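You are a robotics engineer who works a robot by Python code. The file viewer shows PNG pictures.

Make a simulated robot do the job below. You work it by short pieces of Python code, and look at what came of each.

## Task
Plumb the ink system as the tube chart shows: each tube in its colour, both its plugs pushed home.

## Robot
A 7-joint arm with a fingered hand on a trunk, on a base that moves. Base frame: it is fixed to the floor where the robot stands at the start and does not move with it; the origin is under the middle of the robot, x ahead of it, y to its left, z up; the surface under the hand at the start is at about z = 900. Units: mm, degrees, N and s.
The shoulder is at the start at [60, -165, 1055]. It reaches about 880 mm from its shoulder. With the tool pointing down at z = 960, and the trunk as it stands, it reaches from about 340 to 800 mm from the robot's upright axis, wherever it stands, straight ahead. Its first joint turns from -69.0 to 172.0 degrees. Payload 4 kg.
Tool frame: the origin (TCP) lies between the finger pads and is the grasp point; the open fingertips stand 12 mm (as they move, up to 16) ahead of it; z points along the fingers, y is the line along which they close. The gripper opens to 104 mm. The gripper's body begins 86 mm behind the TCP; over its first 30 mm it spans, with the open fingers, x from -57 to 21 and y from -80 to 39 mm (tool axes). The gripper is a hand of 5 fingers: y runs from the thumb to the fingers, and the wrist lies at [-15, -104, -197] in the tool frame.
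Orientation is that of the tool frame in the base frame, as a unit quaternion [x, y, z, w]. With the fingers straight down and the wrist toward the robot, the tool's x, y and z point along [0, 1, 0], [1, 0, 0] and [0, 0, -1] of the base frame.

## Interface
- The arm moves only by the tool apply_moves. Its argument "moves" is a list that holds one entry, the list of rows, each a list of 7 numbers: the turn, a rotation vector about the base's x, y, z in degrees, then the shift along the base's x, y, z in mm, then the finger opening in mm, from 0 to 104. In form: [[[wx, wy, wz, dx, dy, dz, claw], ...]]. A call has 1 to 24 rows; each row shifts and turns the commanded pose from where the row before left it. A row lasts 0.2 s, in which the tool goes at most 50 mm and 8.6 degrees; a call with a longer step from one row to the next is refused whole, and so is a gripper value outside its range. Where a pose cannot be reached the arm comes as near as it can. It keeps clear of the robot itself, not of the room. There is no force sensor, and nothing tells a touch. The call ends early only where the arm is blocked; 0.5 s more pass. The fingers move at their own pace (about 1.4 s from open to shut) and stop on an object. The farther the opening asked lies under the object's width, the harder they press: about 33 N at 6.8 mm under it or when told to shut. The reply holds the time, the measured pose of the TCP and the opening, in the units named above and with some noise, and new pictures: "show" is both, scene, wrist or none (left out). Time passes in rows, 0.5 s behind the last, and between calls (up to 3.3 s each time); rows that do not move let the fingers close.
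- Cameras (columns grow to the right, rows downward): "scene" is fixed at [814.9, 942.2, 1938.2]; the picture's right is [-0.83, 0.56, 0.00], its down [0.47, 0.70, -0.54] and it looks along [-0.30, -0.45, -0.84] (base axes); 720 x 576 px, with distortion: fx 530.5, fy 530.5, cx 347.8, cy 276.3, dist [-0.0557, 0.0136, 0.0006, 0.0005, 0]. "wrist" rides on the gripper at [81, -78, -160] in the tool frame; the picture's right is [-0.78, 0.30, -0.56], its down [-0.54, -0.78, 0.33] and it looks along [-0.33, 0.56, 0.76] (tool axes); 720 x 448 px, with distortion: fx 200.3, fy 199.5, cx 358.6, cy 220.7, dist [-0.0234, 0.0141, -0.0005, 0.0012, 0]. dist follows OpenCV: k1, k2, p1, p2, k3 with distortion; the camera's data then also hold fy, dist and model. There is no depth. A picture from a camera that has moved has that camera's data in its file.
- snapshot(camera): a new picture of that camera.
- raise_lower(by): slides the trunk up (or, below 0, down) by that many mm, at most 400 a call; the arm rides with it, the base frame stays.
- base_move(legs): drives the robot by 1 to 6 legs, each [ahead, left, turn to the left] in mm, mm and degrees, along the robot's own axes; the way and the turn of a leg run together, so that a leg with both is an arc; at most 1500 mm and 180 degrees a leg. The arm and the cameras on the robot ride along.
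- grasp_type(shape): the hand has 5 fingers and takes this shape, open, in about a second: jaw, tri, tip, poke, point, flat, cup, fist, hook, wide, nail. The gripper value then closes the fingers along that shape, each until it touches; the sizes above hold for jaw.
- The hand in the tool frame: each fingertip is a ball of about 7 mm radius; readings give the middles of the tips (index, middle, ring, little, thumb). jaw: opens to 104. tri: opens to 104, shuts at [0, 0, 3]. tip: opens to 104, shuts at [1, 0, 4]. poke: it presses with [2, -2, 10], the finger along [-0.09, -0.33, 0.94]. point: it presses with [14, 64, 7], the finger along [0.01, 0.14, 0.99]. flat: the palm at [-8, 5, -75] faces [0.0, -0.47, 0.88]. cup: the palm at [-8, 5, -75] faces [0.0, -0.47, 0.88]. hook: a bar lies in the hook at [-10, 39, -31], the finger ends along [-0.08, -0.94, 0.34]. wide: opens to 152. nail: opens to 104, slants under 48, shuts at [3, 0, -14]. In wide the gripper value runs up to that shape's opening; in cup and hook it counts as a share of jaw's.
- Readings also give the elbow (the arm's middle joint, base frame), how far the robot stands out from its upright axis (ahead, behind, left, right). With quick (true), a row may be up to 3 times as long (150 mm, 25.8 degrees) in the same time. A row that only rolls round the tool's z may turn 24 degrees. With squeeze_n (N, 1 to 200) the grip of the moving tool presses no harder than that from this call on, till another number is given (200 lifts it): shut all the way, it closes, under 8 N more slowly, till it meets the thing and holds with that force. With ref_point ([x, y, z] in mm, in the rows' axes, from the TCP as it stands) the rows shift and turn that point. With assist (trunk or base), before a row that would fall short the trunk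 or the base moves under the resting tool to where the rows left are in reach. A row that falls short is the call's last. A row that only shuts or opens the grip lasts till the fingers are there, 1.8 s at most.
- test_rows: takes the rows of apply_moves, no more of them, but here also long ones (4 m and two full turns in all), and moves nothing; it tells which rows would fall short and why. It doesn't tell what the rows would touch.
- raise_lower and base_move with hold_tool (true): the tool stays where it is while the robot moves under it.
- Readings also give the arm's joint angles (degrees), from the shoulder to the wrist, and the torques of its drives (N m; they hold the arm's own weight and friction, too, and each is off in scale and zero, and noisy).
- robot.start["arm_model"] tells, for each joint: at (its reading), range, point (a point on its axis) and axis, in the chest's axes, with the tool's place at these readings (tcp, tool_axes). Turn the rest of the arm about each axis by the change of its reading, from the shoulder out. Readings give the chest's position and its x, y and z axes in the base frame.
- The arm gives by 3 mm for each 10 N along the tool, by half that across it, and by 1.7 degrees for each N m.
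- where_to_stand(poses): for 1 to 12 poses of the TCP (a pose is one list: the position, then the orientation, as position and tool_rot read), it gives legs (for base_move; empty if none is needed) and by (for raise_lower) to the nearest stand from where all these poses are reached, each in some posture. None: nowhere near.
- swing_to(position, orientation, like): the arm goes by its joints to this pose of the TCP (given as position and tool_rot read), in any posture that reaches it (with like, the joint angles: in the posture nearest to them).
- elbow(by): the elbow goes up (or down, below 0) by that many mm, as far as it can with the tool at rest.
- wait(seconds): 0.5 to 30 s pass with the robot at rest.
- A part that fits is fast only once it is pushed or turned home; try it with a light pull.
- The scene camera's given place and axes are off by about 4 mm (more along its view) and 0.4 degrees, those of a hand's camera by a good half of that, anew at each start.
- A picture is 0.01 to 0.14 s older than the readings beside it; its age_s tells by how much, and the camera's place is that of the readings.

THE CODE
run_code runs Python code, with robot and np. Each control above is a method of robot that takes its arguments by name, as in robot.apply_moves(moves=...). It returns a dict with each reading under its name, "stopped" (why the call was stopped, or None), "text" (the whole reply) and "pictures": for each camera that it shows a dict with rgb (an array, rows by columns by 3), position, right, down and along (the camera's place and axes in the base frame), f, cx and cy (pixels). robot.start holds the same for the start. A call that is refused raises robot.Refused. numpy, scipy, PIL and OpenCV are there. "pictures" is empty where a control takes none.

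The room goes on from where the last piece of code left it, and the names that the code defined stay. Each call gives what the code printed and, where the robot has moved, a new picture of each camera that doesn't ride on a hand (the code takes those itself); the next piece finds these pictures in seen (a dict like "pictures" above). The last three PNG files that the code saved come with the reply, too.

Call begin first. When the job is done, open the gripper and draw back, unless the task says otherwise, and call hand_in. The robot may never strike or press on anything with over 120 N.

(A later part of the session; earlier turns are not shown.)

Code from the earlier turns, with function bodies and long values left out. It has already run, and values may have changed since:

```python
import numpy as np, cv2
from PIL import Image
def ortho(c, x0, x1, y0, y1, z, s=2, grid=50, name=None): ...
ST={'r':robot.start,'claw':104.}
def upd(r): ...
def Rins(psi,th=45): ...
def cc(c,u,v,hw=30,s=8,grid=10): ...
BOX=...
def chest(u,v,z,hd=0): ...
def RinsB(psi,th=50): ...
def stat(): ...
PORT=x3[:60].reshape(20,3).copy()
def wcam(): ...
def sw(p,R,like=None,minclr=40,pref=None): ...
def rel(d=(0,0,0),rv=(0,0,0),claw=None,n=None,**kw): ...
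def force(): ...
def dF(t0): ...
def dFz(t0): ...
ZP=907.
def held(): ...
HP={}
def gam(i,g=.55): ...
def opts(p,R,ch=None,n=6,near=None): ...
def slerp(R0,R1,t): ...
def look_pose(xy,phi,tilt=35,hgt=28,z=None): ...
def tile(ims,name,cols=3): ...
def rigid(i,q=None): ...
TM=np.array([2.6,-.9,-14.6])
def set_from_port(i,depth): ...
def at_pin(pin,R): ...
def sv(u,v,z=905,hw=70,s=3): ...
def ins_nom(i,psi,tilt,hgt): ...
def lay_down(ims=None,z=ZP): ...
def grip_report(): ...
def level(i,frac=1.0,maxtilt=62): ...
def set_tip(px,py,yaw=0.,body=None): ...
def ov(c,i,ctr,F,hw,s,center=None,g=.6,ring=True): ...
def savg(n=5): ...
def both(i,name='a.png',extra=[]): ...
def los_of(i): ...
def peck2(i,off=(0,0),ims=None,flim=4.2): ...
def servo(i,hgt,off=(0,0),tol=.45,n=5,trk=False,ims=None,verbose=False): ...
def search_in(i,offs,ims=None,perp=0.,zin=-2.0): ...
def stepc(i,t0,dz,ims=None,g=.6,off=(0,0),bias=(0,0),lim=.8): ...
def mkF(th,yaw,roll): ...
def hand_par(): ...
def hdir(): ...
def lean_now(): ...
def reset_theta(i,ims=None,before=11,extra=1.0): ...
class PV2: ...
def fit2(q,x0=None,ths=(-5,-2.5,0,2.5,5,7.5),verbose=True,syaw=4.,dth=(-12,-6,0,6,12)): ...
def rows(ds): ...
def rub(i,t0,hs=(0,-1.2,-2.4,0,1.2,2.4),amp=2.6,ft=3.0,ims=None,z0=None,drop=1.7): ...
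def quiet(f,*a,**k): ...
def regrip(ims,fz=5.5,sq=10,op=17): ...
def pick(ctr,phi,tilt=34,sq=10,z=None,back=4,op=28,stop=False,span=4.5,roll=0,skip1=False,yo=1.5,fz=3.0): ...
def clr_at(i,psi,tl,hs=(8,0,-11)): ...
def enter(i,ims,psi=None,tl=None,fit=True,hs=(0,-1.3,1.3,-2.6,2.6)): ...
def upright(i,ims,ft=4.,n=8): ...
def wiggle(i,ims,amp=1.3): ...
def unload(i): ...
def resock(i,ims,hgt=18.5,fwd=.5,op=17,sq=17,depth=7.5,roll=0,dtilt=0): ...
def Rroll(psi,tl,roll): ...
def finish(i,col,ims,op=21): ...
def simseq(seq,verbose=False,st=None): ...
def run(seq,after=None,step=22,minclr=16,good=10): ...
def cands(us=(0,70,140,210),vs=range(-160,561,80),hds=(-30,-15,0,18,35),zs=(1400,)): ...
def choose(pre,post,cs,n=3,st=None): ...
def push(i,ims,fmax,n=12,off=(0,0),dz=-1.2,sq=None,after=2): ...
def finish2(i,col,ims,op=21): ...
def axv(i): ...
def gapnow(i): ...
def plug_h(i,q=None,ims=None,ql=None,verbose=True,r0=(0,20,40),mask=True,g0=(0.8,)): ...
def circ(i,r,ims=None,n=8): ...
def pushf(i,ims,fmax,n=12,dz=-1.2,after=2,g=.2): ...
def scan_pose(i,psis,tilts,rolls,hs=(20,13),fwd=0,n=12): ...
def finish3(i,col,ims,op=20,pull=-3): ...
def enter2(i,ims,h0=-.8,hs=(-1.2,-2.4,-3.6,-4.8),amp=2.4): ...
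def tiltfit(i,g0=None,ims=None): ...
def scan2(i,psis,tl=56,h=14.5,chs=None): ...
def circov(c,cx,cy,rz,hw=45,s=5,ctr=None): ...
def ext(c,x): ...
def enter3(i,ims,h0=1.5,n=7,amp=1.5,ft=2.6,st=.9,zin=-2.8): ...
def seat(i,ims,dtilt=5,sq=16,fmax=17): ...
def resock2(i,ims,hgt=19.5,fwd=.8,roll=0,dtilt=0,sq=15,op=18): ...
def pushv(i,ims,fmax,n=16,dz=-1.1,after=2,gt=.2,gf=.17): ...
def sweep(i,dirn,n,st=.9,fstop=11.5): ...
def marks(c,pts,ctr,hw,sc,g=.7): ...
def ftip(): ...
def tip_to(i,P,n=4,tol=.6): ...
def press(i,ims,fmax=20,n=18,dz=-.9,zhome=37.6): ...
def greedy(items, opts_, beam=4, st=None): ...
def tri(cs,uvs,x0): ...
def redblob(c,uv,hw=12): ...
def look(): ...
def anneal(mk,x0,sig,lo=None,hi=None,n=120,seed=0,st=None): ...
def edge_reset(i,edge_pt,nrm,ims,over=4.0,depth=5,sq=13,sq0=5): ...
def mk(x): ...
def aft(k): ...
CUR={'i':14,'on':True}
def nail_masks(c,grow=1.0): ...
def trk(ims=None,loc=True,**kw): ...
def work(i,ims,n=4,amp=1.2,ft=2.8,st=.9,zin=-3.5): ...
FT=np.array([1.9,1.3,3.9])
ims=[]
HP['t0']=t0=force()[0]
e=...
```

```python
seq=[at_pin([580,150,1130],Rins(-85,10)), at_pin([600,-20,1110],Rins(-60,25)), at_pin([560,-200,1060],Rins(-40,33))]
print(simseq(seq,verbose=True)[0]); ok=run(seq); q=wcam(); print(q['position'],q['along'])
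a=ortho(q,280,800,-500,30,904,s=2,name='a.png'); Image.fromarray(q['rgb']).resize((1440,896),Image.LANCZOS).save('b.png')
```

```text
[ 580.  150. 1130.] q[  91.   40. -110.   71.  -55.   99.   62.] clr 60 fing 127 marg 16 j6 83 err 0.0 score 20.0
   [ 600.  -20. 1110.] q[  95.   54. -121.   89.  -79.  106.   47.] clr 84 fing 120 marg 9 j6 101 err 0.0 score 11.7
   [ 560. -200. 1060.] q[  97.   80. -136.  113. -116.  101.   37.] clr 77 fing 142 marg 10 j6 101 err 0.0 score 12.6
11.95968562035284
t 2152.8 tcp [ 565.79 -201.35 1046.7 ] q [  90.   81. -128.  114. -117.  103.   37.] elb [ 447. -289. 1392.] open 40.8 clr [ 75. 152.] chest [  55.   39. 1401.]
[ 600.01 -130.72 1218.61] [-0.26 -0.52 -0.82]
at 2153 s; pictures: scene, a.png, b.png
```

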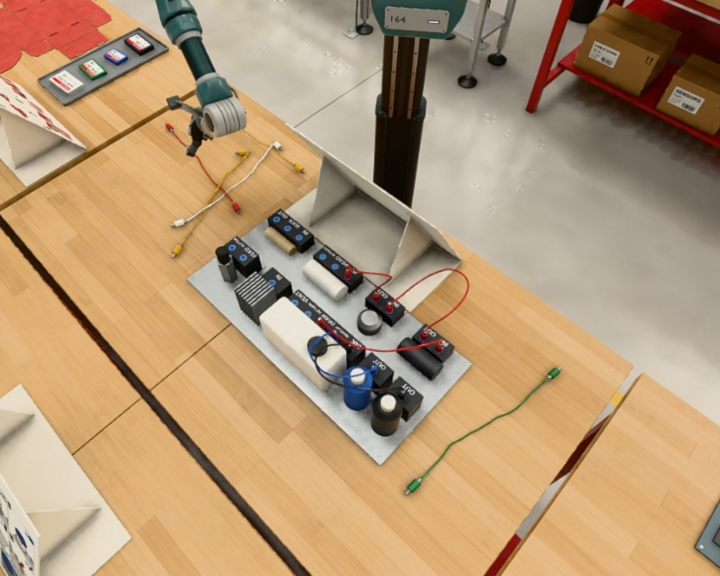

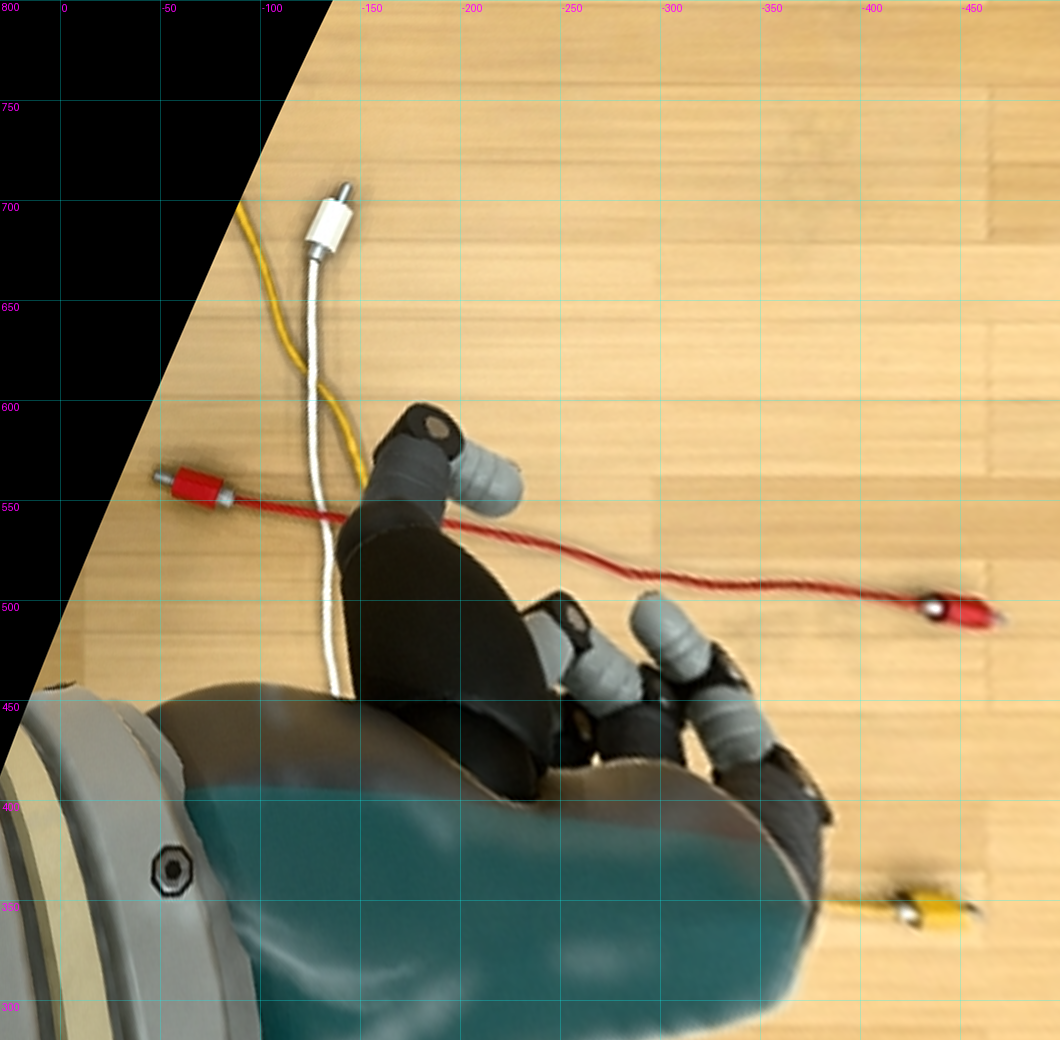

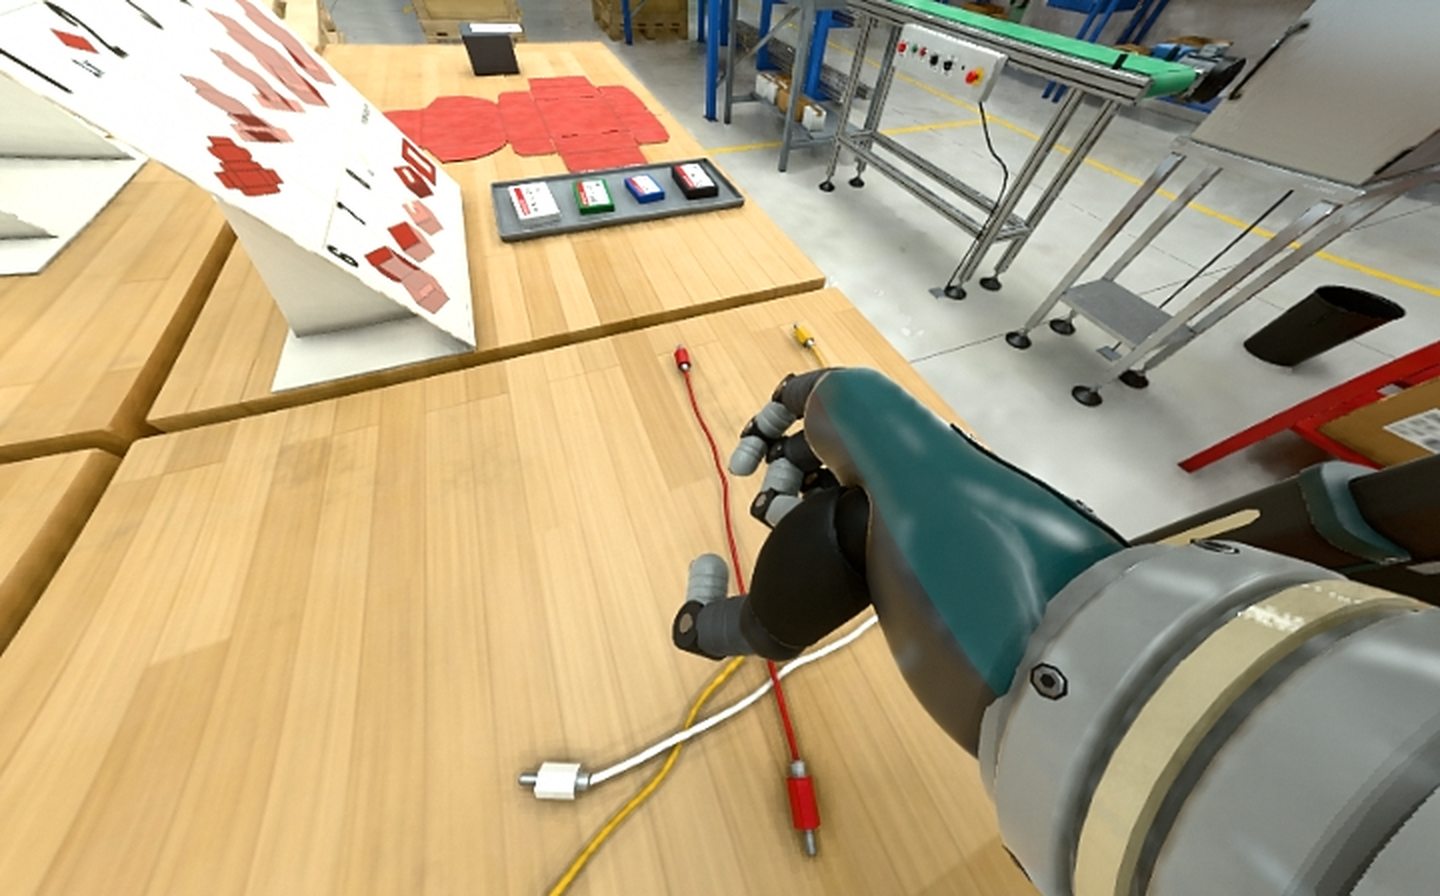

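```python
s=savg(6); a=ortho(s,280,800,-500,30,904,s=2,name='a.png'); 
tile([cc(s,250,170,60,8),ortho(s,300,460,-260,-20,904,s=4,grid=20)],'b.png',2)
```

```text
at 2153 s; pictures: a.png, b.png
```

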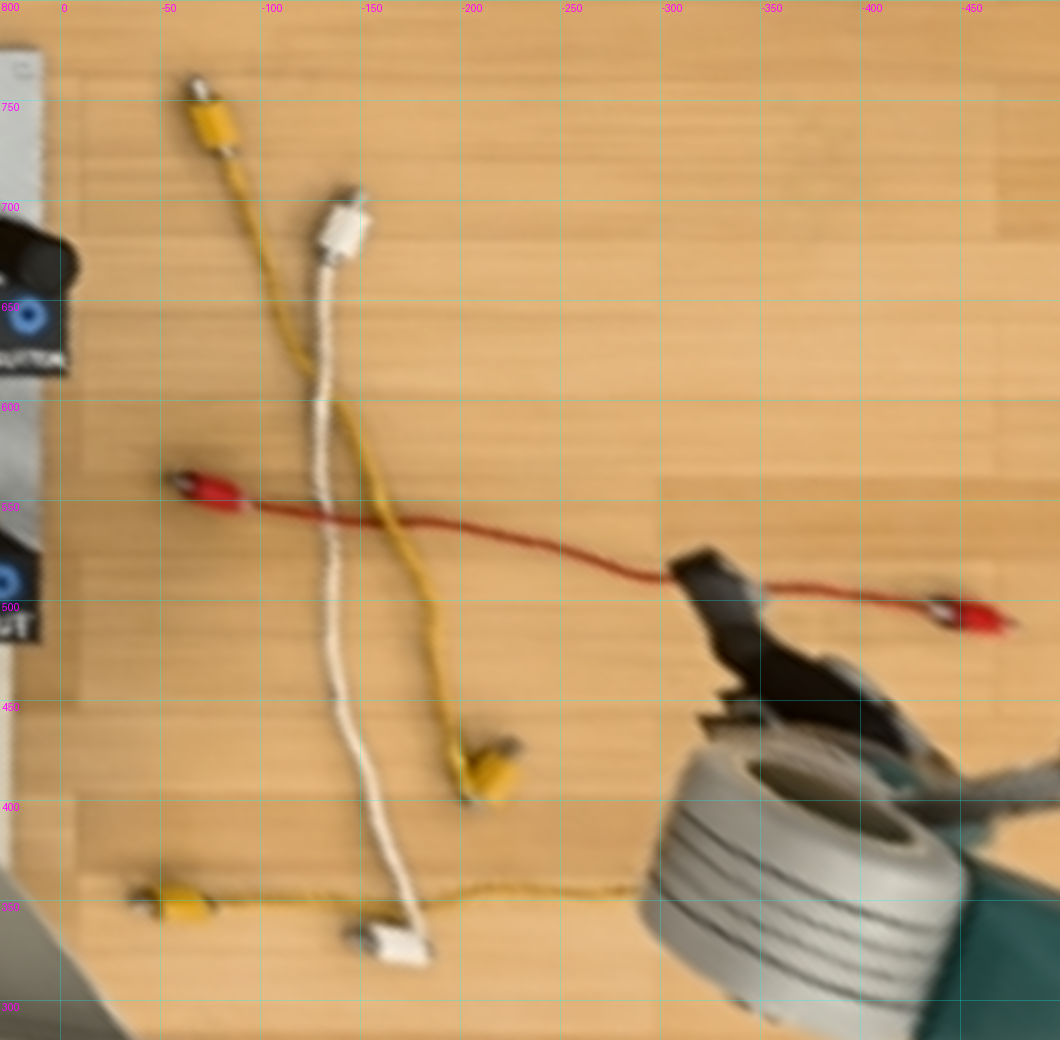

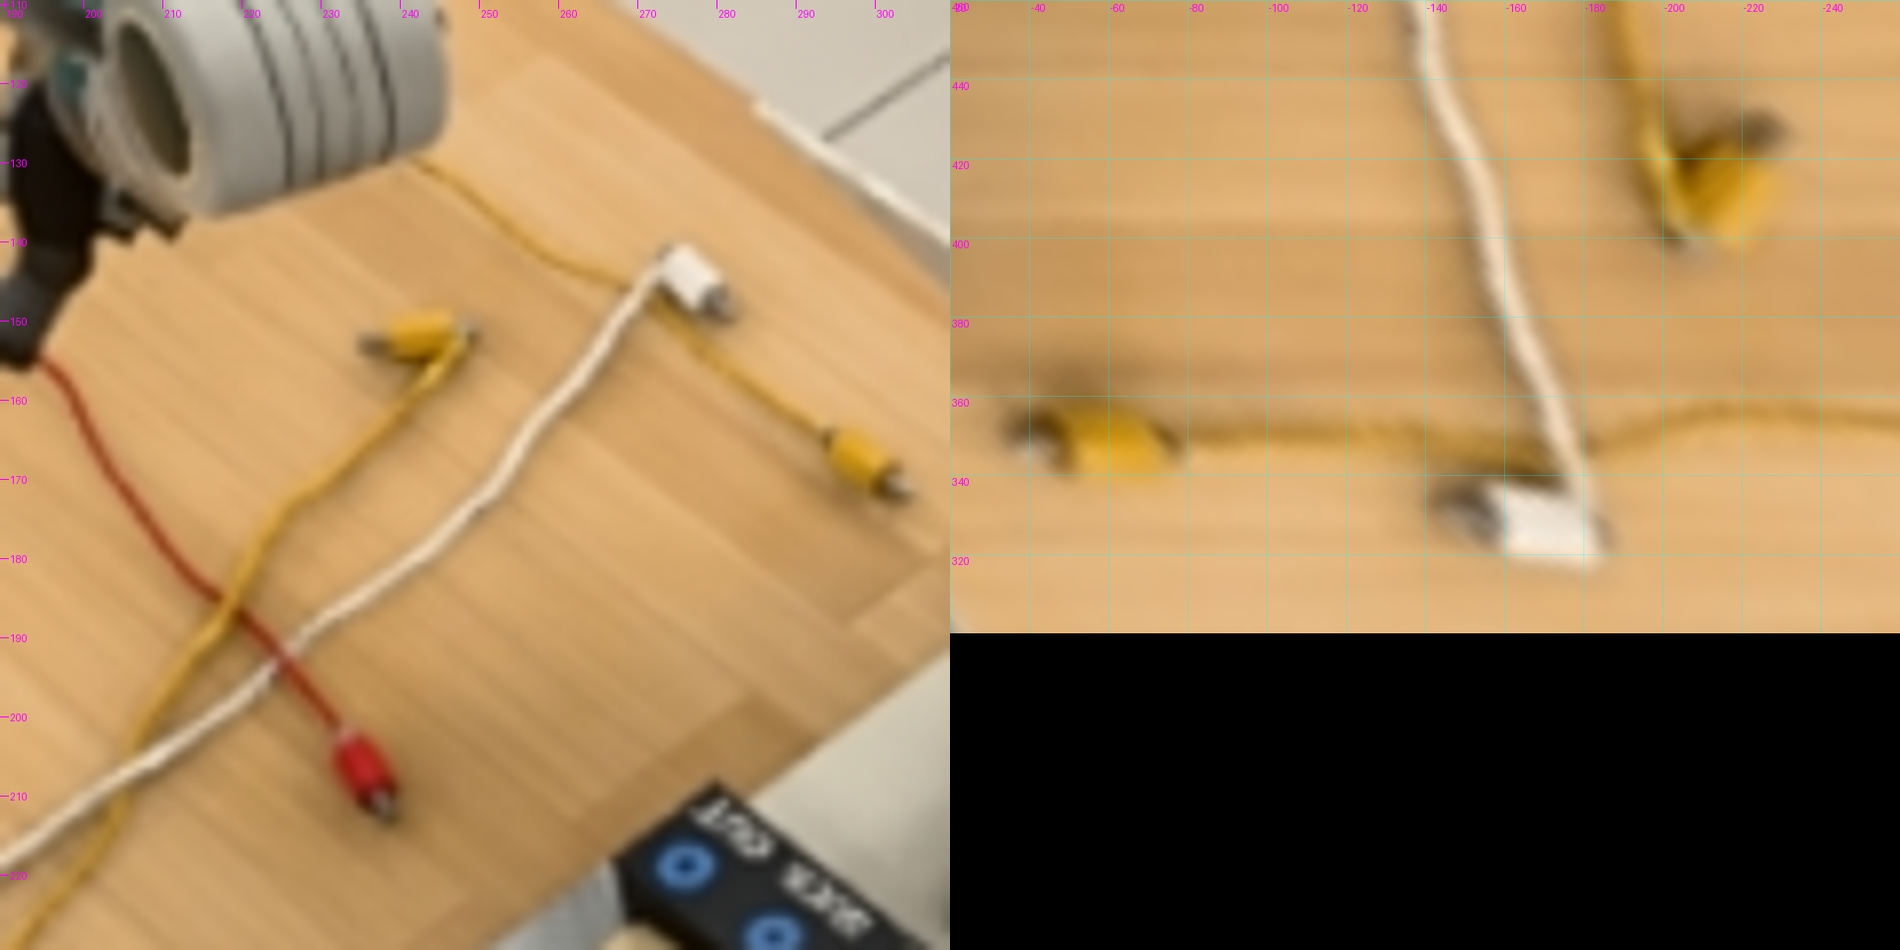

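```python
CUR.update(i=-1,col='white')
lp=look_pose([688,-135],-25,33)
tgt=at_pin([667,-62,912],Rins(28,33))
post=[lp,at_pin([686,-134,909],Rins(-25,33)),at_pin([680,-100,940],Rins(0,33)),tgt]
pre=[at_pin([640,-150,1010],Rins(-30,33))]
b=choose(pre,post,cands(us=(0,55,120,200),vs=(-160,-80,0,40,120),hds=(-15,0,18,35)),n=5); print(simseq(pre+[b]+post,verbose=True)[0]); print(simseq(pre+post,verbose=True)[0])
```

```text
pre 19.6 [(16.0, (55, -160, 18, 1400)), (15.3, (0, -160, 35, 1400)), (14.5, (55, -160, 35, 1400)), (13.7, (55, -80, 18, 1400)), (13.1, (120, -160, 35, 1400))]
   [ 640. -150. 1010.] q[  84.   66. -129.   96. -117.   92.   29.] clr 78 fing 103 marg 15 j6 92 err 0.0 score 19.2
   ('b', 55, -160, 18, 1400) q[  78.   13. -117.   65. -106.  103.   26.] clr 103 fing 0 marg 12 j6 92 err 0.0 score 15.6
   [ 690. -121.  935.] q[  66.   -3. -120.   26. -111.   90.    6.] clr 59 fing 28 marg 15 j6 90 err 0.1 score 19.6
   [ 686. -134.  909.] q[  62.   -5. -120.   20. -112.   87.    5.] clr 48 fing 2 marg 18 j6 87 err 0.1 score 22.7
   [ 680. -100.  940.] q[  73.    7. -127.   58. -121.   84.   10.] clr 59 fing 9 marg 20 j6 84 err 0.1 score 23.0
   [667. -62. 912.] q[  75.    8. -135.   69. -137.   71.    7.] clr 57 fing 5 marg 12 j6 71 err 0.0 score 15.7
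15.984033359390903
   [ 640. -150. 1010.] q[  84.   66. -129.   96. -117.   92.   29.] clr 78 fing 103 marg 15 j6 92 err 0.0 score 19.2
   [ 690. -121.  935.] q[  74.   52. -128.   75. -116.   80.   23.] clr 59 fing 28 marg 18 j6 80 err 0.0 score 23.1
   [ 686. -134.  909.] q[  70.   51. -128.   72. -116.   77.   24.] clr 48 fing 2 marg 19 j6 77 err 0.0 score 22.9
   [ 680. -100.  940.] q[  78.   57. -135.   91. -136.   75.   21.] clr 59 fing 9 marg 12 j6 75 err 0.0 score 14.8
   [667. -62. 912.] q[  76.   56. -142.   96. -161.   66.   20.] clr 57 fing 5 marg 3 j6 66 err 0.0 score 5.0
5.339101823272713
at 2153 s; pictures: none, as the robot has not moved
```

```python
ST['claw']=40
ok=run(pre+[('b',55,-160,18,1400),lp]); rel()
ok=ok and pick(np.array([688,-135,ZP]),-25,tilt=33,roll=0,yo=0,fz=4.5,back=3.5); print(ok); stat()
```

```text
t 2164.4 tcp [ 696.03 -123.2   921.3 ] q [  65.   -2. -118.   27. -113.   91.    8.] elb [ 443. -169. 1257.] open 40.8 clr [60. 30.] chest [  59. -160. 1406.]
fit1 [ 686.46 -135.27  -24.8    -7.12] 11.1
fit2 [ 686.92 -134.12  -24.64   -1.06] 11.1
touch [-0.2 -0.   1.3  1.4  1.6  1.1  5.8] pin [ 682.48 -132.96  908.15]
fit3 [ 684.71 -132.33  -30.78   -3.33] 10.1 in tool [  3.02  -1.65 -12.5 ]
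(8.4, [3.6, 9.7, -13.1], [3.8, -15.4, -15.1])
(8.1, [3.6, 9.7, -13.1], [2.8, -15.4, -13.9])
  fit2 [(74, -5.0, 78), (70, -2.5, 70), (66, 0.0, 66), (61, 2.5, 65), (56, 5.0, 69), (53, 7.5, 80)]
  grip: along 0.2 shallow 0.3 theta 63.1 yaw 1.8 off flats 16
     tip [22.85 -2.17 -3.91]
True
t 2175.7 tcp [ 688.04 -138.25  906.7 ] q [  64.    2. -113.   33. -118.   92.   10.] elb [ 448. -194. 1246.] open 8.1 clr [61. 13.] chest [  59. -160. 1405.]
at 2176 s; pictures: scene, pk.png
```

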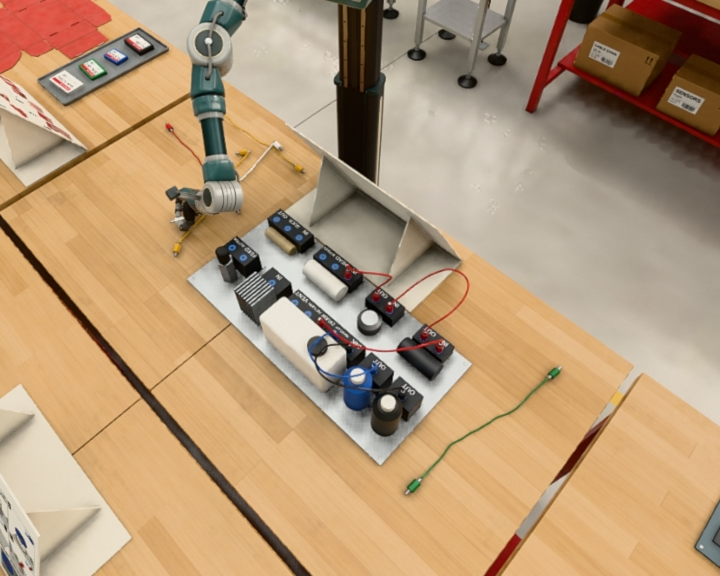

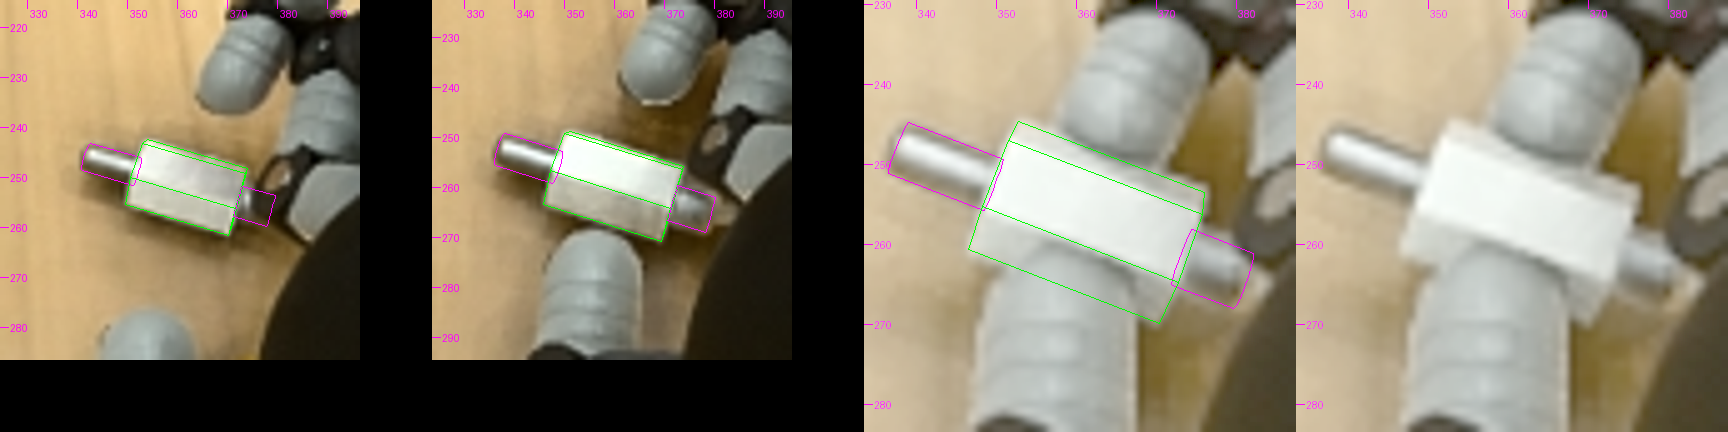

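```python
ims=[]
ok=run([at_pin([678,-130,945],Rins(-20,33)),at_pin([672,-90,945],Rins(0,33)),at_pin([668,-56,930],Rins(12,33))],lambda k:held())
if ok: WH=lay_down(ims); rel([0,0,40]); 
s=savg(3); ims.append(ortho(s,480,800,-260,30,904,s=2)); tile(ims,'pk.png',3)
```

```text
t 2179.4 tcp [671.61 -54.94 916.5 ] q [  70.    6. -122.   62. -132.   84.    6.] elb [ 469. -219. 1278.] open 8.0 clr [62. 24.] chest [  58. -159. 1406.]
down at [665.8 -54.5 908.5] 1.1
[667.98 -53.08  20.15  -2.64] 9.44336337341933
at 2189 s; pictures: scene, pk.png
```

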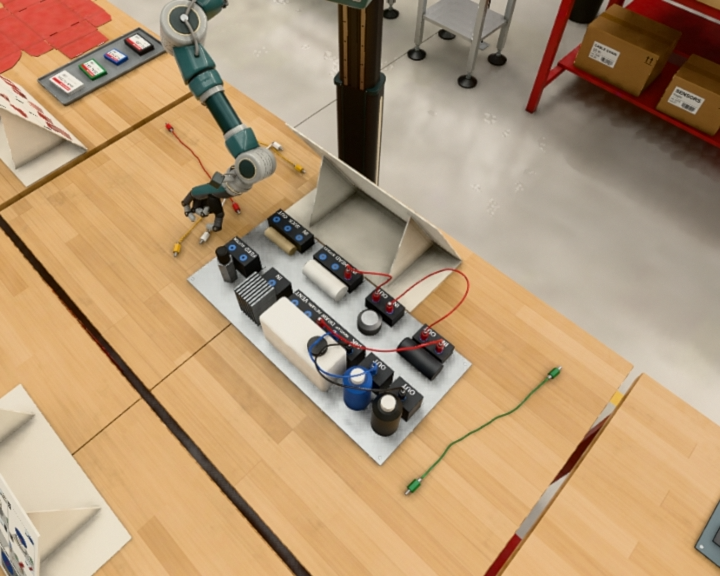

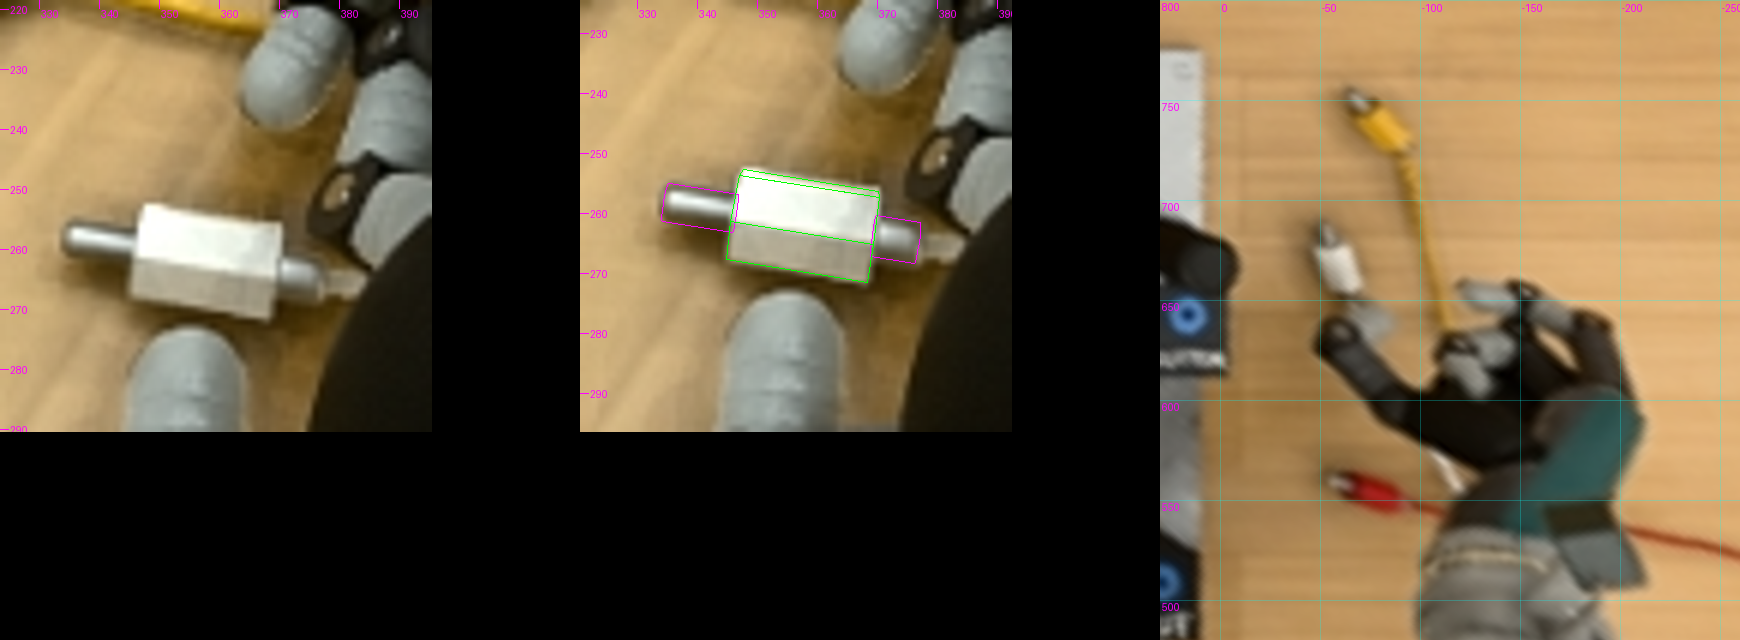

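```python
CUR.update(i=-1,col='yellow')
lp=look_pose([739,-72],25,33)
post=[lp,at_pin([736,-73,909],Rins(25,33)),at_pin([810,-85,918],Rins(10,33))]
pre=[at_pin([725,-65,965],Rins(15,33))]
b=choose(pre,post,cands(us=(55,120,200),vs=(-160,-80),hds=(0,18,35)),n=5); print(simseq(pre+[b]+post,verbose=True)[0]); print(simseq(pre+post,verbose=True)[0])
```

```text
pre 23.8 [(21.4, (120, -160, 35, 1400)), (21.4, (200, -160, 18, 1400)), (21.4, (200, -160, 35, 1400)), (21.3, (120, -80, 18, 1400)), (21.3, (55, -80, 35, 1400))]
   [725. -65. 965.] q[  74.    8. -121.   56. -131.   78.   -4.] clr 75 fing 51 marg 26 j6 78 err 0.0 score 23.3
   ('b', 120, -160, 35, 1400) q[  77.   32. -124.   85. -132.   87.   15.] clr 84 fing 0 marg 23 j6 78 err 0.0 score 23.3
   [730. -62. 935.] q[  75.   32. -128.   84. -140.   80.   12.] clr 72 fing 28 marg 19 j6 80 err 0.0 score 23.2
   [736. -73. 909.] q[  72.   32. -128.   80. -141.   76.   13.] clr 54 fing 2 marg 19 j6 76 err 0.0 score 23.0
   [810. -85. 918.] q[  70.   27. -123.   58. -129.   75.    4.] clr 44 fing 5 marg 20 j6 75 err 0.0 score 20.9
21.363895484367738
   [725. -65. 965.] q[  74.    8. -121.   56. -131.   78.   -4.] clr 75 fing 51 marg 26 j6 78 err 0.0 score 23.3
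   [730. -62. 935.] q[  71.    9. -125.   56. -137.   69.   -6.] clr 72 fing 28 marg 22 j6 69 err 0.0 score 23.2
   [736. -73. 909.] q[  68.    8. -125.   50. -138.   65.   -7.] clr 54 fing 2 marg 22 j6 65 err 0.0 score 23.0
   [810. -85. 918.] q[  65.    0. -121.   22. -126.   60.  -17.] clr 57 fing 5 marg 4 j6 57 err 24.8 score -100.0
-96.15225064051707
at 2189 s; pictures: none, as the robot has not moved
```

```python
ST['claw']=40
ok=run(pre+[('b',120,-160,35,1400),lp]); rel()
ok=ok and pick(np.array([739,-72,ZP]),25,tilt=33,roll=0,yo=0,fz=4.5,back=3.5); print(ok); ims=[]
if ok:
    ok=run([at_pin([770,-80,922],Rins(16,33)),at_pin([808,-85,922],Rins(8,33))],lambda k:held(),step=10)
    if ok: YF=lay_down(ims); rel([0,0,50])
s=savg(3); ims.append(ortho(s,300,860,-320,30,904,s=1.6)); tile(ims,'a.png',3)
```

```text
t 2195.5 tcp [732.88 -60.31 922.  ] q [  74.   33. -127.   85. -141.   81.   13.] elb [ 590. -238. 1312.] open 38.6 clr [73. 28.] chest [ 122. -157. 1405.]
fit1 [738.4  -75.37  43.2   -5.26] 10.4
fit2 [738.93 -75.83  42.64  -1.06] 10.9
touch [1.1 0.9 0.9 1.  2.2 3.7 5. ] pin [734.19 -77.8  908.41]
fit3 [739.07 -74.77  41.94  -0.92] 9.4 in tool [ 5.85  0.71 -9.74]
(10.7, [3.6, 10.8, -13.8], [2.5, -13.2, -14.8])
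(9.7, [5.0, 12.0, -13.0], [2.5, -13.2, -14.8])
  fit2 [(66, -5.0, 66), (60, -2.5, 61), (55, 0.0, 57), (51, 2.5, 61), (47, 5.0, 70), (47, 7.5, 73)]
  grip: along 4.6 shallow 2.3 theta 55.9 yaw 0.1 off flats 20
     tip [23.89 -0.57  2.63]
True
t 2208.6 tcp [813.13 -83.74 909.1 ] q [  70.   28. -121.   59. -129.   77.    6.] elb [ 577. -208. 1288.] open 10.0 clr [42. 16.] chest [ 124. -157. 1406.]
down at [805.5 -84.6 909.6] -0.1
[810.07 -81.6   12.13   2.16] 8.680595474597288
at 2218 s; pictures: scene, pk.png, a.png
```

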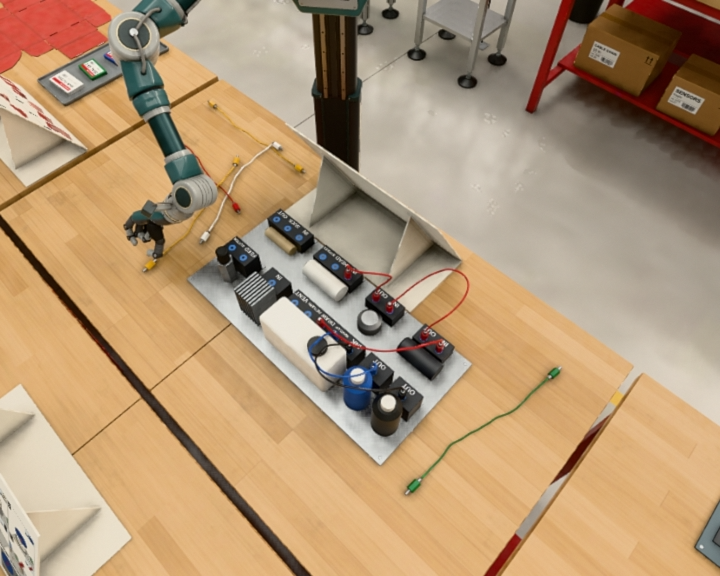

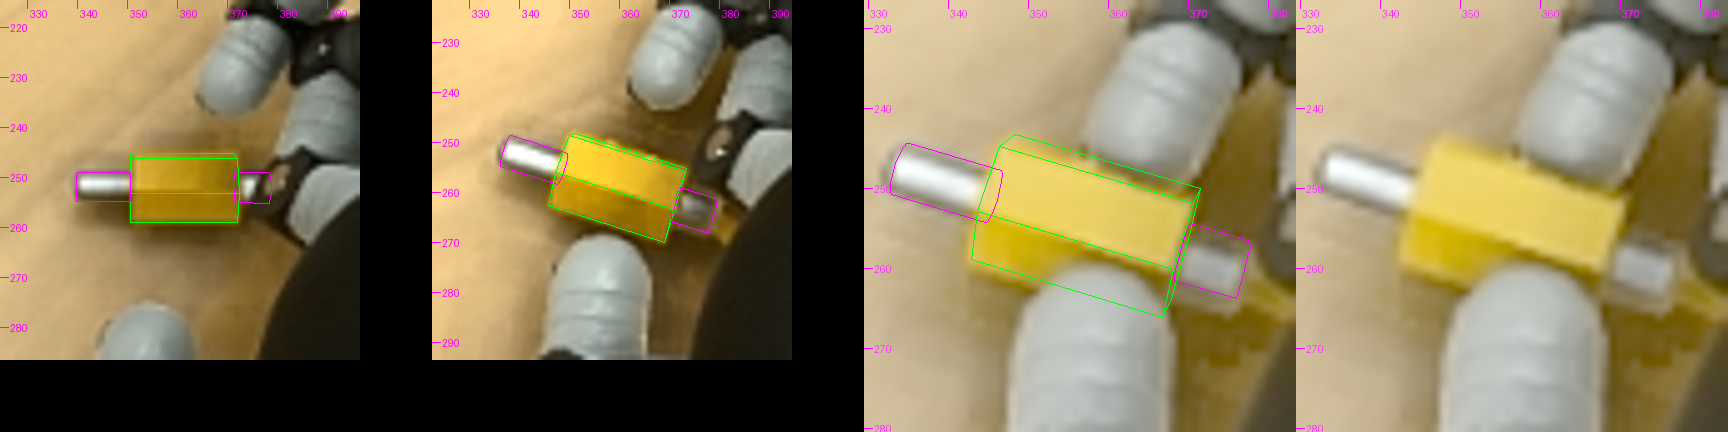

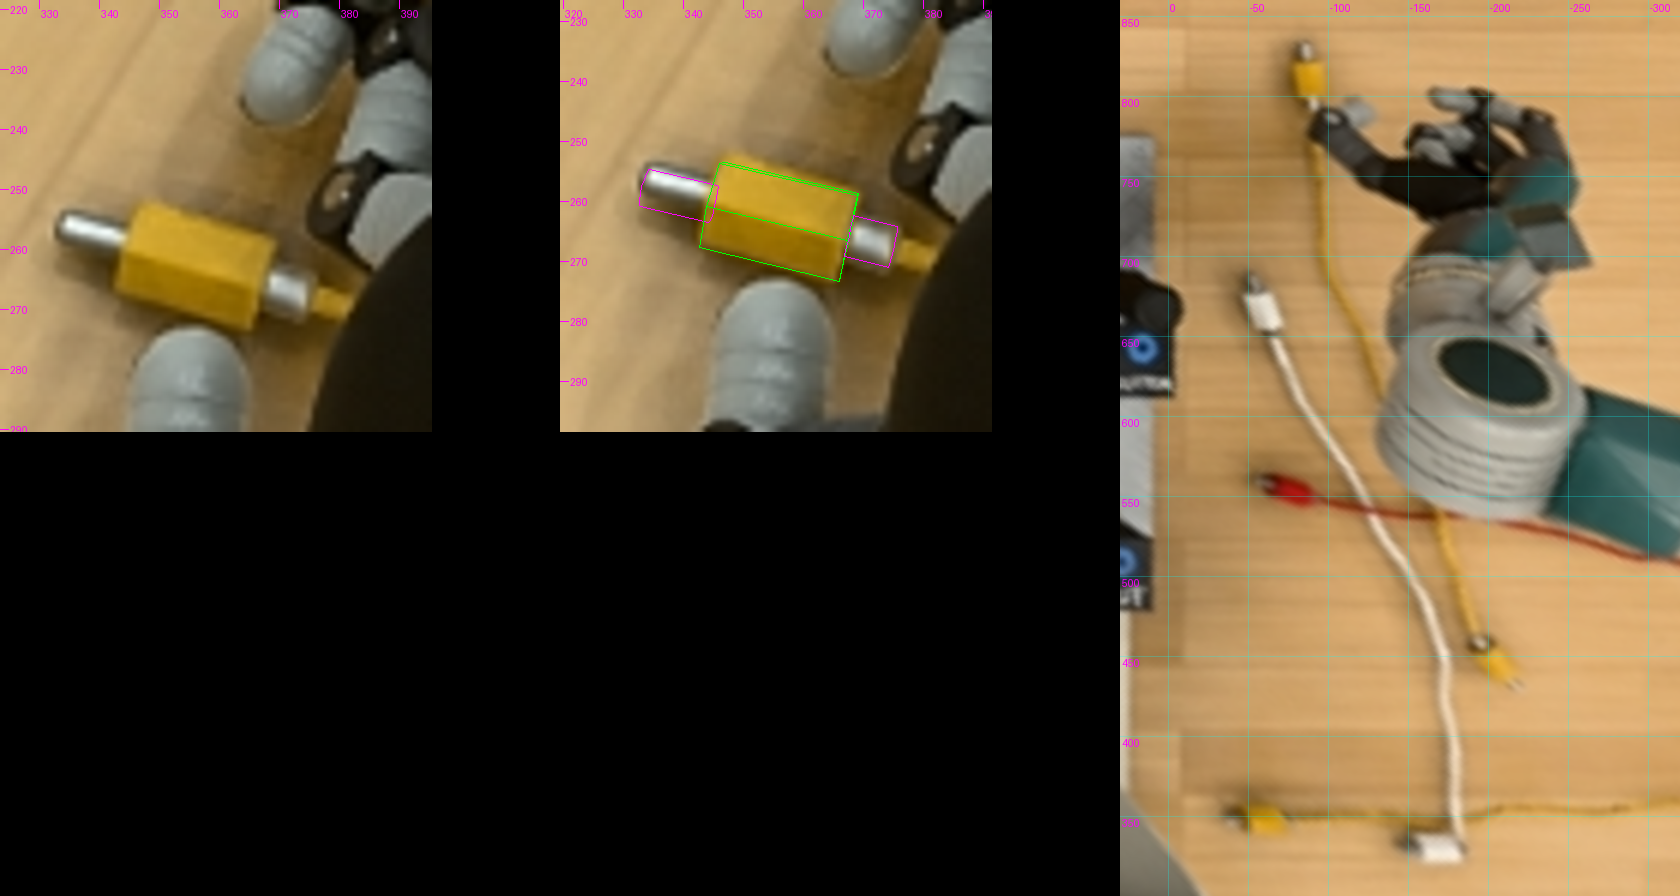

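```python
print(PORT[5], BOX if len(str(BOX))<1500 else len(BOX))
pk=at_pin([449,-198,909],Rins(222,33))
for b in [(0,-160,0),(0,-160,35),(0,-80,-15),(120,-160,35),(0,0,0),(0,0,-30),(-60,-100,0),(60,0,-30)]:
    print(b); opts(*pk,ch=chest(b[0],b[1],1400,b[2]),n=3)
print('port5')
for b in [(205,80,14),(205,80,25),(205,160,14),(205,0,25)]:
    print(b); opts(PORT[5]+[0,0,14]-RinsB(17,56)@TM,RinsB(17,56),ch=chest(b[0],b[1],1400,b[2]),n=3)
```

```text
[664.76 309.8  964.73] [[ 255.  1000.  -503.   880.   900. ]
 [ 487.   775.    13.   612.   906. ]
 [ 637.   679.   545.   596.   967. ]
 [ 637.   679.   469.   521.   967. ]
 [ 637.   679.   244.   456.   967. ]
 [ 637.   679.   171.   223.   967. ]
 [ 637.   679.    34.   126.   967. ]
 [ 680.   752.   255.   447.  1003. ]
 [ 680.   740.   168.   228.   992. ]
 [ 501.   543.   490.   582.   943.5]
 [ 501.   543.   355.   447.   943.5]
 [ 501.   543.   190.   322.   943.5]
 [ 501.   543.    30.   162.   943.5]
 [ 545.   590.   485.   590.   948. ]
 [ 545.   585.   200.   310.   944. ]
 [ 545.   570.    55.   140.   932. ]
 [ 290.   480.    24.   446.   905. ]]
(0, -160, 0)
   [  59.   -2. -102.   18.  116.  -99. -103.] [ 348. -291. 1224.] marg 16.0 clr 105.0
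   [  62.   -3. -120.   18.  133.  -96. -104.] [ 352. -287. 1232.] marg 16.0 clr 105.0
   [  61.   -3. -114.   18.  127.  -97. -104.] [ 351. -289. 1229.] marg 16.0 clr 105.0
(0, -160, 35)
   [  61.   51. -110.   64.  -46.   76.   87.] [ 447. -358. 1283.] marg 37.0 clr 105.0
   [  56.   52. -101.   64.  -52.   78.   89.] [ 439. -367. 1272.] marg 37.0 clr 105.0
   [  56.   52. -101.   64.  128.  -78.  -91.] [ 439. -367. 1272.] marg 36.0 clr 105.0
(0, -80, -15)
no IK
(120, -160, 35)
   [ 48.  61. -98.  91. -61.  63. 103.] [ 537. -420. 1277.] marg 49.0 clr 105.0
   [ 40.  61. -87.  91. -66.  67. 105.] [ 523. -430. 1261.] marg 48.0 clr 105.0
   [ 40.  61. -87.  91. 114. -67. -75.] [ 523. -430. 1261.] marg 48.0 clr 105.0
(0, 0, 0)
   [  66.   15. -127.   31.  136.  -94. -114.] [ 358. -238. 1256.] marg 20.0 clr 105.0
   [  66.   15. -127.   31.  -44.   94.   66.] [ 358. -238. 1256.] marg 20.0 clr 105.0
   [  65.   16. -121.   31.  -50.   95.   67.] [ 354. -242. 1251.] marg 20.0 clr 105.0
(0, 0, -30)
no IK
(-60, -100, 0)
no IK
(60, 0, -30)
no IK
port5
(205, 80, 14)
   [  56.   25. -104.   98.  -20.  -36.   22.] [ 585. -124. 1221.] marg 43.0 clr 87.0
   [ 52.  26. -98.  98. -17. -34.  14.] [ 570. -132. 1203.] marg 46.0 clr 84.0
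   [  61.   24. -110.   98.  -22.  -37.   29.] [ 598. -114. 1240.] marg 37.0 clr 88.0
(205, 80, 25)
   [ 49.  37. -96. 104. -22. -39.  20.] [ 600. -126. 1214.] marg 40.0 clr 88.0
   [ 43.  37. -89. 104. -20. -37.  13.] [ 584. -134. 1196.] marg 40.0 clr 88.0
   [  55.   36. -103.  104.  -24.  -41.   27.] [ 615. -115. 1233.] marg 40.0 clr 88.0
(205, 160, 14)
   [  56.   38. -106.  106.  -28.  -32.   26.] [ 570. -117. 1238.] marg 38.0 clr 82.0
   [  61.   36. -113.  106.  -31.  -35.   34.] [ 585. -106. 1257.] marg 34.0 clr 85.0
   [ 50.  39. -98. 106. -24. -30.  18.] [ 554. -126. 1220.] marg 38.0 clr 74.0
(205, 0, 25)
   [ 50.  24. -93.  93. -16. -40.  15.] [ 599. -133. 1195.] marg 47.0 clr 88.0
   [ 45.  24. -87.  93. -15. -38.   8.] [ 584. -139. 1178.] marg 47.0 clr 88.0
   [ 54.  24. -99.  93. -17. -41.  22.] [ 612. -124. 1213.] marg 47.0 clr 88.0
at 2218 s; pictures: none, as the robot has not moved
```

```python
R0=Rins(222,33); R1=RinsB(17,56)
st0=(np.array([40,61,-87,91,114,-67,-75.]),pk,(120,-160,1400,35))
def mk(x):
    return [at_pin([450,-198,950],R0), at_pin([x[0],x[1],x[2]],slerp(R0,R1,.45)), at_pin([x[3],x[4],x[5]],RinsB(x[6],45)), at_pin([830,-70,1270],RinsB(x[7],x[8])), ('b',x[9],x[10],x[11],1400), at_pin([870,100,1310],RinsB(x[12],x[13])), at_pin([880,310,1310],RinsB(x[14],x[15])),at_pin([860,315,1230],RinsB(x[14],x[15])), at_pin([760,315,1130],RinsB(17,54)), at_pin([665,310,1050],R1), at_pin([664,310,985],R1)]
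x=anneal(mk,[520,-190,1010,640,-150,1090,25,15,56,205,60,18,17,56,17,56],[25,25,20,25,25,20,10,10,6,15,30,5,10,6,10,6],[470,-260,980,560,-260,1040,-20,-30,35,150,0,0,-20,35,-20,35],[600,-120,1080,760,-80,1200,60,60,75,212,160,30,60,75,60,75],st=st0,n=200)
simseq(mk(x),verbose=True,st=st0)[0]
```

```text
score 23.4 [507.0, -190.0, 980.0, 617.0, -163.0, 1114.0, 31.0, 19.0, 56.0, 186.0, 59.0, 25.0, 33.0, 56.0, 26.0, 53.0] 15
   [ 450. -198.  950.] q[ 43.  65. -86.  98. 115. -69. -71.] clr 95 fing 43 marg 46 j6 69 err 0.0 score 23.5
   [ 507. -190.  980.] q[ 40.  85. -84. 120.  93. -31. -69.] clr 108 fing 48 marg 24 j6 31 err 0.0 score 23.3
   [ 617. -163. 1114.] q[  56.   99.  -89.  124.  138.  -12. -130.] clr 172 fing 90 marg 19 j6 12 err 0.1 score 23.0
   [ 830.  -70. 1270.] q[ 65.  74. -62.  96.  95. -32. -80.] clr 203 fing 220 marg 21 j6 13 err 0.0 score 23.1
   ('b', np.float64(186.0186779343092), np.float64(58.6250762122027), np.float64(24.971980796782816), 1400) q[  52.   94.  -57.  102.  140.  -35. -124.] clr 226 fing 0 marg 24 j6 32 err 0.0 score 23.3
   [ 870.  100. 1310.] q[  66.   64.  -53.   89.  114.  -50. -106.] clr 213 fing 291 marg 30 j6 36 err 0.0 score 23.4
   [ 880.  310. 1310.] q[ 80.  35. -67.  76.  86. -43. -75.] clr 190 fing 318 marg 54 j6 43 err 0.0 score 23.6
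   [ 860.  315. 1230.] q[ 73.  37. -70.  81.  80. -35. -71.] clr 178 fing 237 marg 59 j6 35 err 0.0 score 23.7
   [ 760.  315. 1130.] q[ 54.  37. -68. 101.  29. -38. -28.] clr 145 fing 115 marg 43 j6 33 err 0.0 score 23.5
   [ 665.  310. 1050.] q[ 35.  34. -66. 109.   2. -41. -18.] clr 68 fing 41 marg 35 j6 39 err 0.0 score 23.3
   [664. 310. 985.] q[ 29.  31. -66. 100.  -6. -33. -16.] clr 50 fing 2 marg 39 j6 33 err 0.0 score 23.2
at 2218 s; pictures: none, as the robot has not moved
```

```python
ST['claw']=40; XY=x.copy()
ok=run([at_pin([700,-130,1080],Rins(-15,30)),at_pin([560,-200,1100],Rins(-70,20))])
ok=ok and sw(*at_pin([480,-200,1060],R0),like=np.array([50,65,-90,98,115,-69,-71.]))
if ok: ok=run([look_pose([447,-199],222,33)]); rel(); q=wcam(); tile([cc(q,360,250,50,7),cc(q,360,224,175,2)],'pk.png',2)
```

```text
elbow 26 [  81.   29. -132.   69. -121.   77.    9.]
t 2221.4 tcp [ 703.93 -132.5  1066.2 ] q [  88.   42. -117.   95. -109.  106.   27.] elb [ 599. -281. 1388.] open 40.2 clr [144. 170.] chest [ 123. -159. 1408.]

elbow 40 [  96.   38. -130.   95. -101.   98.   29.]
t 2224.7 tcp [ 561.4  -202.24 1086.7 ] q [  94.   58. -120.  107.  -70.   97.   68.] elb [ 583. -369. 1409.] open 40.2 clr [174. 193.] chest [ 122. -159. 1407.]

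t 2224.7 tcp [ 561.4  -202.24 1086.7 ] q [  94.   58. -120.  107.  -70.   97.   68.] elb [ 583. -369. 1409.] open 40.2 clr [174. 193.] chest [ 122. -159. 1407.]
swing to [ 53.  74. -84. 107. 120. -79. -65.] clr [19. 77.]
NOT SWINGING
at 2225 s; pictures: scene
```

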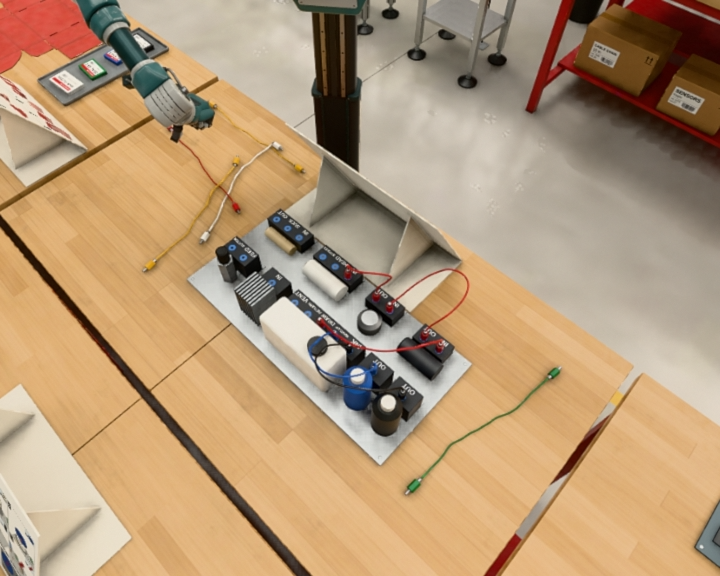

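```python
ok=run([at_pin([540,-240,1190],Rins(-100,15))])
ok=ok and sw(*at_pin([530,-240,1170],Rins(235,20)),like=np.array([65,75,-90,110,120,-85,-75.]),minclr=55)
if ok: ok=run([at_pin([470,-205,1030],R0),look_pose([447,-199],222,33)]); rel(); q=wcam(); tile([cc(q,360,250,50,7),cc(q,360,224,175,2)],'pk.png',2)
```

```text
t 2226.1 tcp [ 537.63 -244.14 1174.  ] q [ 102.   80. -112.  114.  -58.  100.   84.] elb [ 519. -482. 1419.] open 40.2 clr [217. 281.] chest [ 122. -160. 1408.]
swing to [ 59.  84. -69. 112. 123. -94. -77.] clr [136. 215.]
t 2232.6 tcp [ 527.4  -242.72 1155.9 ] q [ 48.  84. -59. 112. 122. -94. -77.] elb [ 496. -505. 1386.] open 40.3 clr [218. 265.] chest [ 122. -161. 1416.]
t 2236.5 tcp [ 454.25 -211.12  921.  ] q [ 32.  64. -73.  94. 110. -73. -73.] elb [ 508. -447. 1266.] open 40.3 clr [79. 27.] chest [ 123. -161. 1406.]
at 2237 s; pictures: scene, pk.png
```

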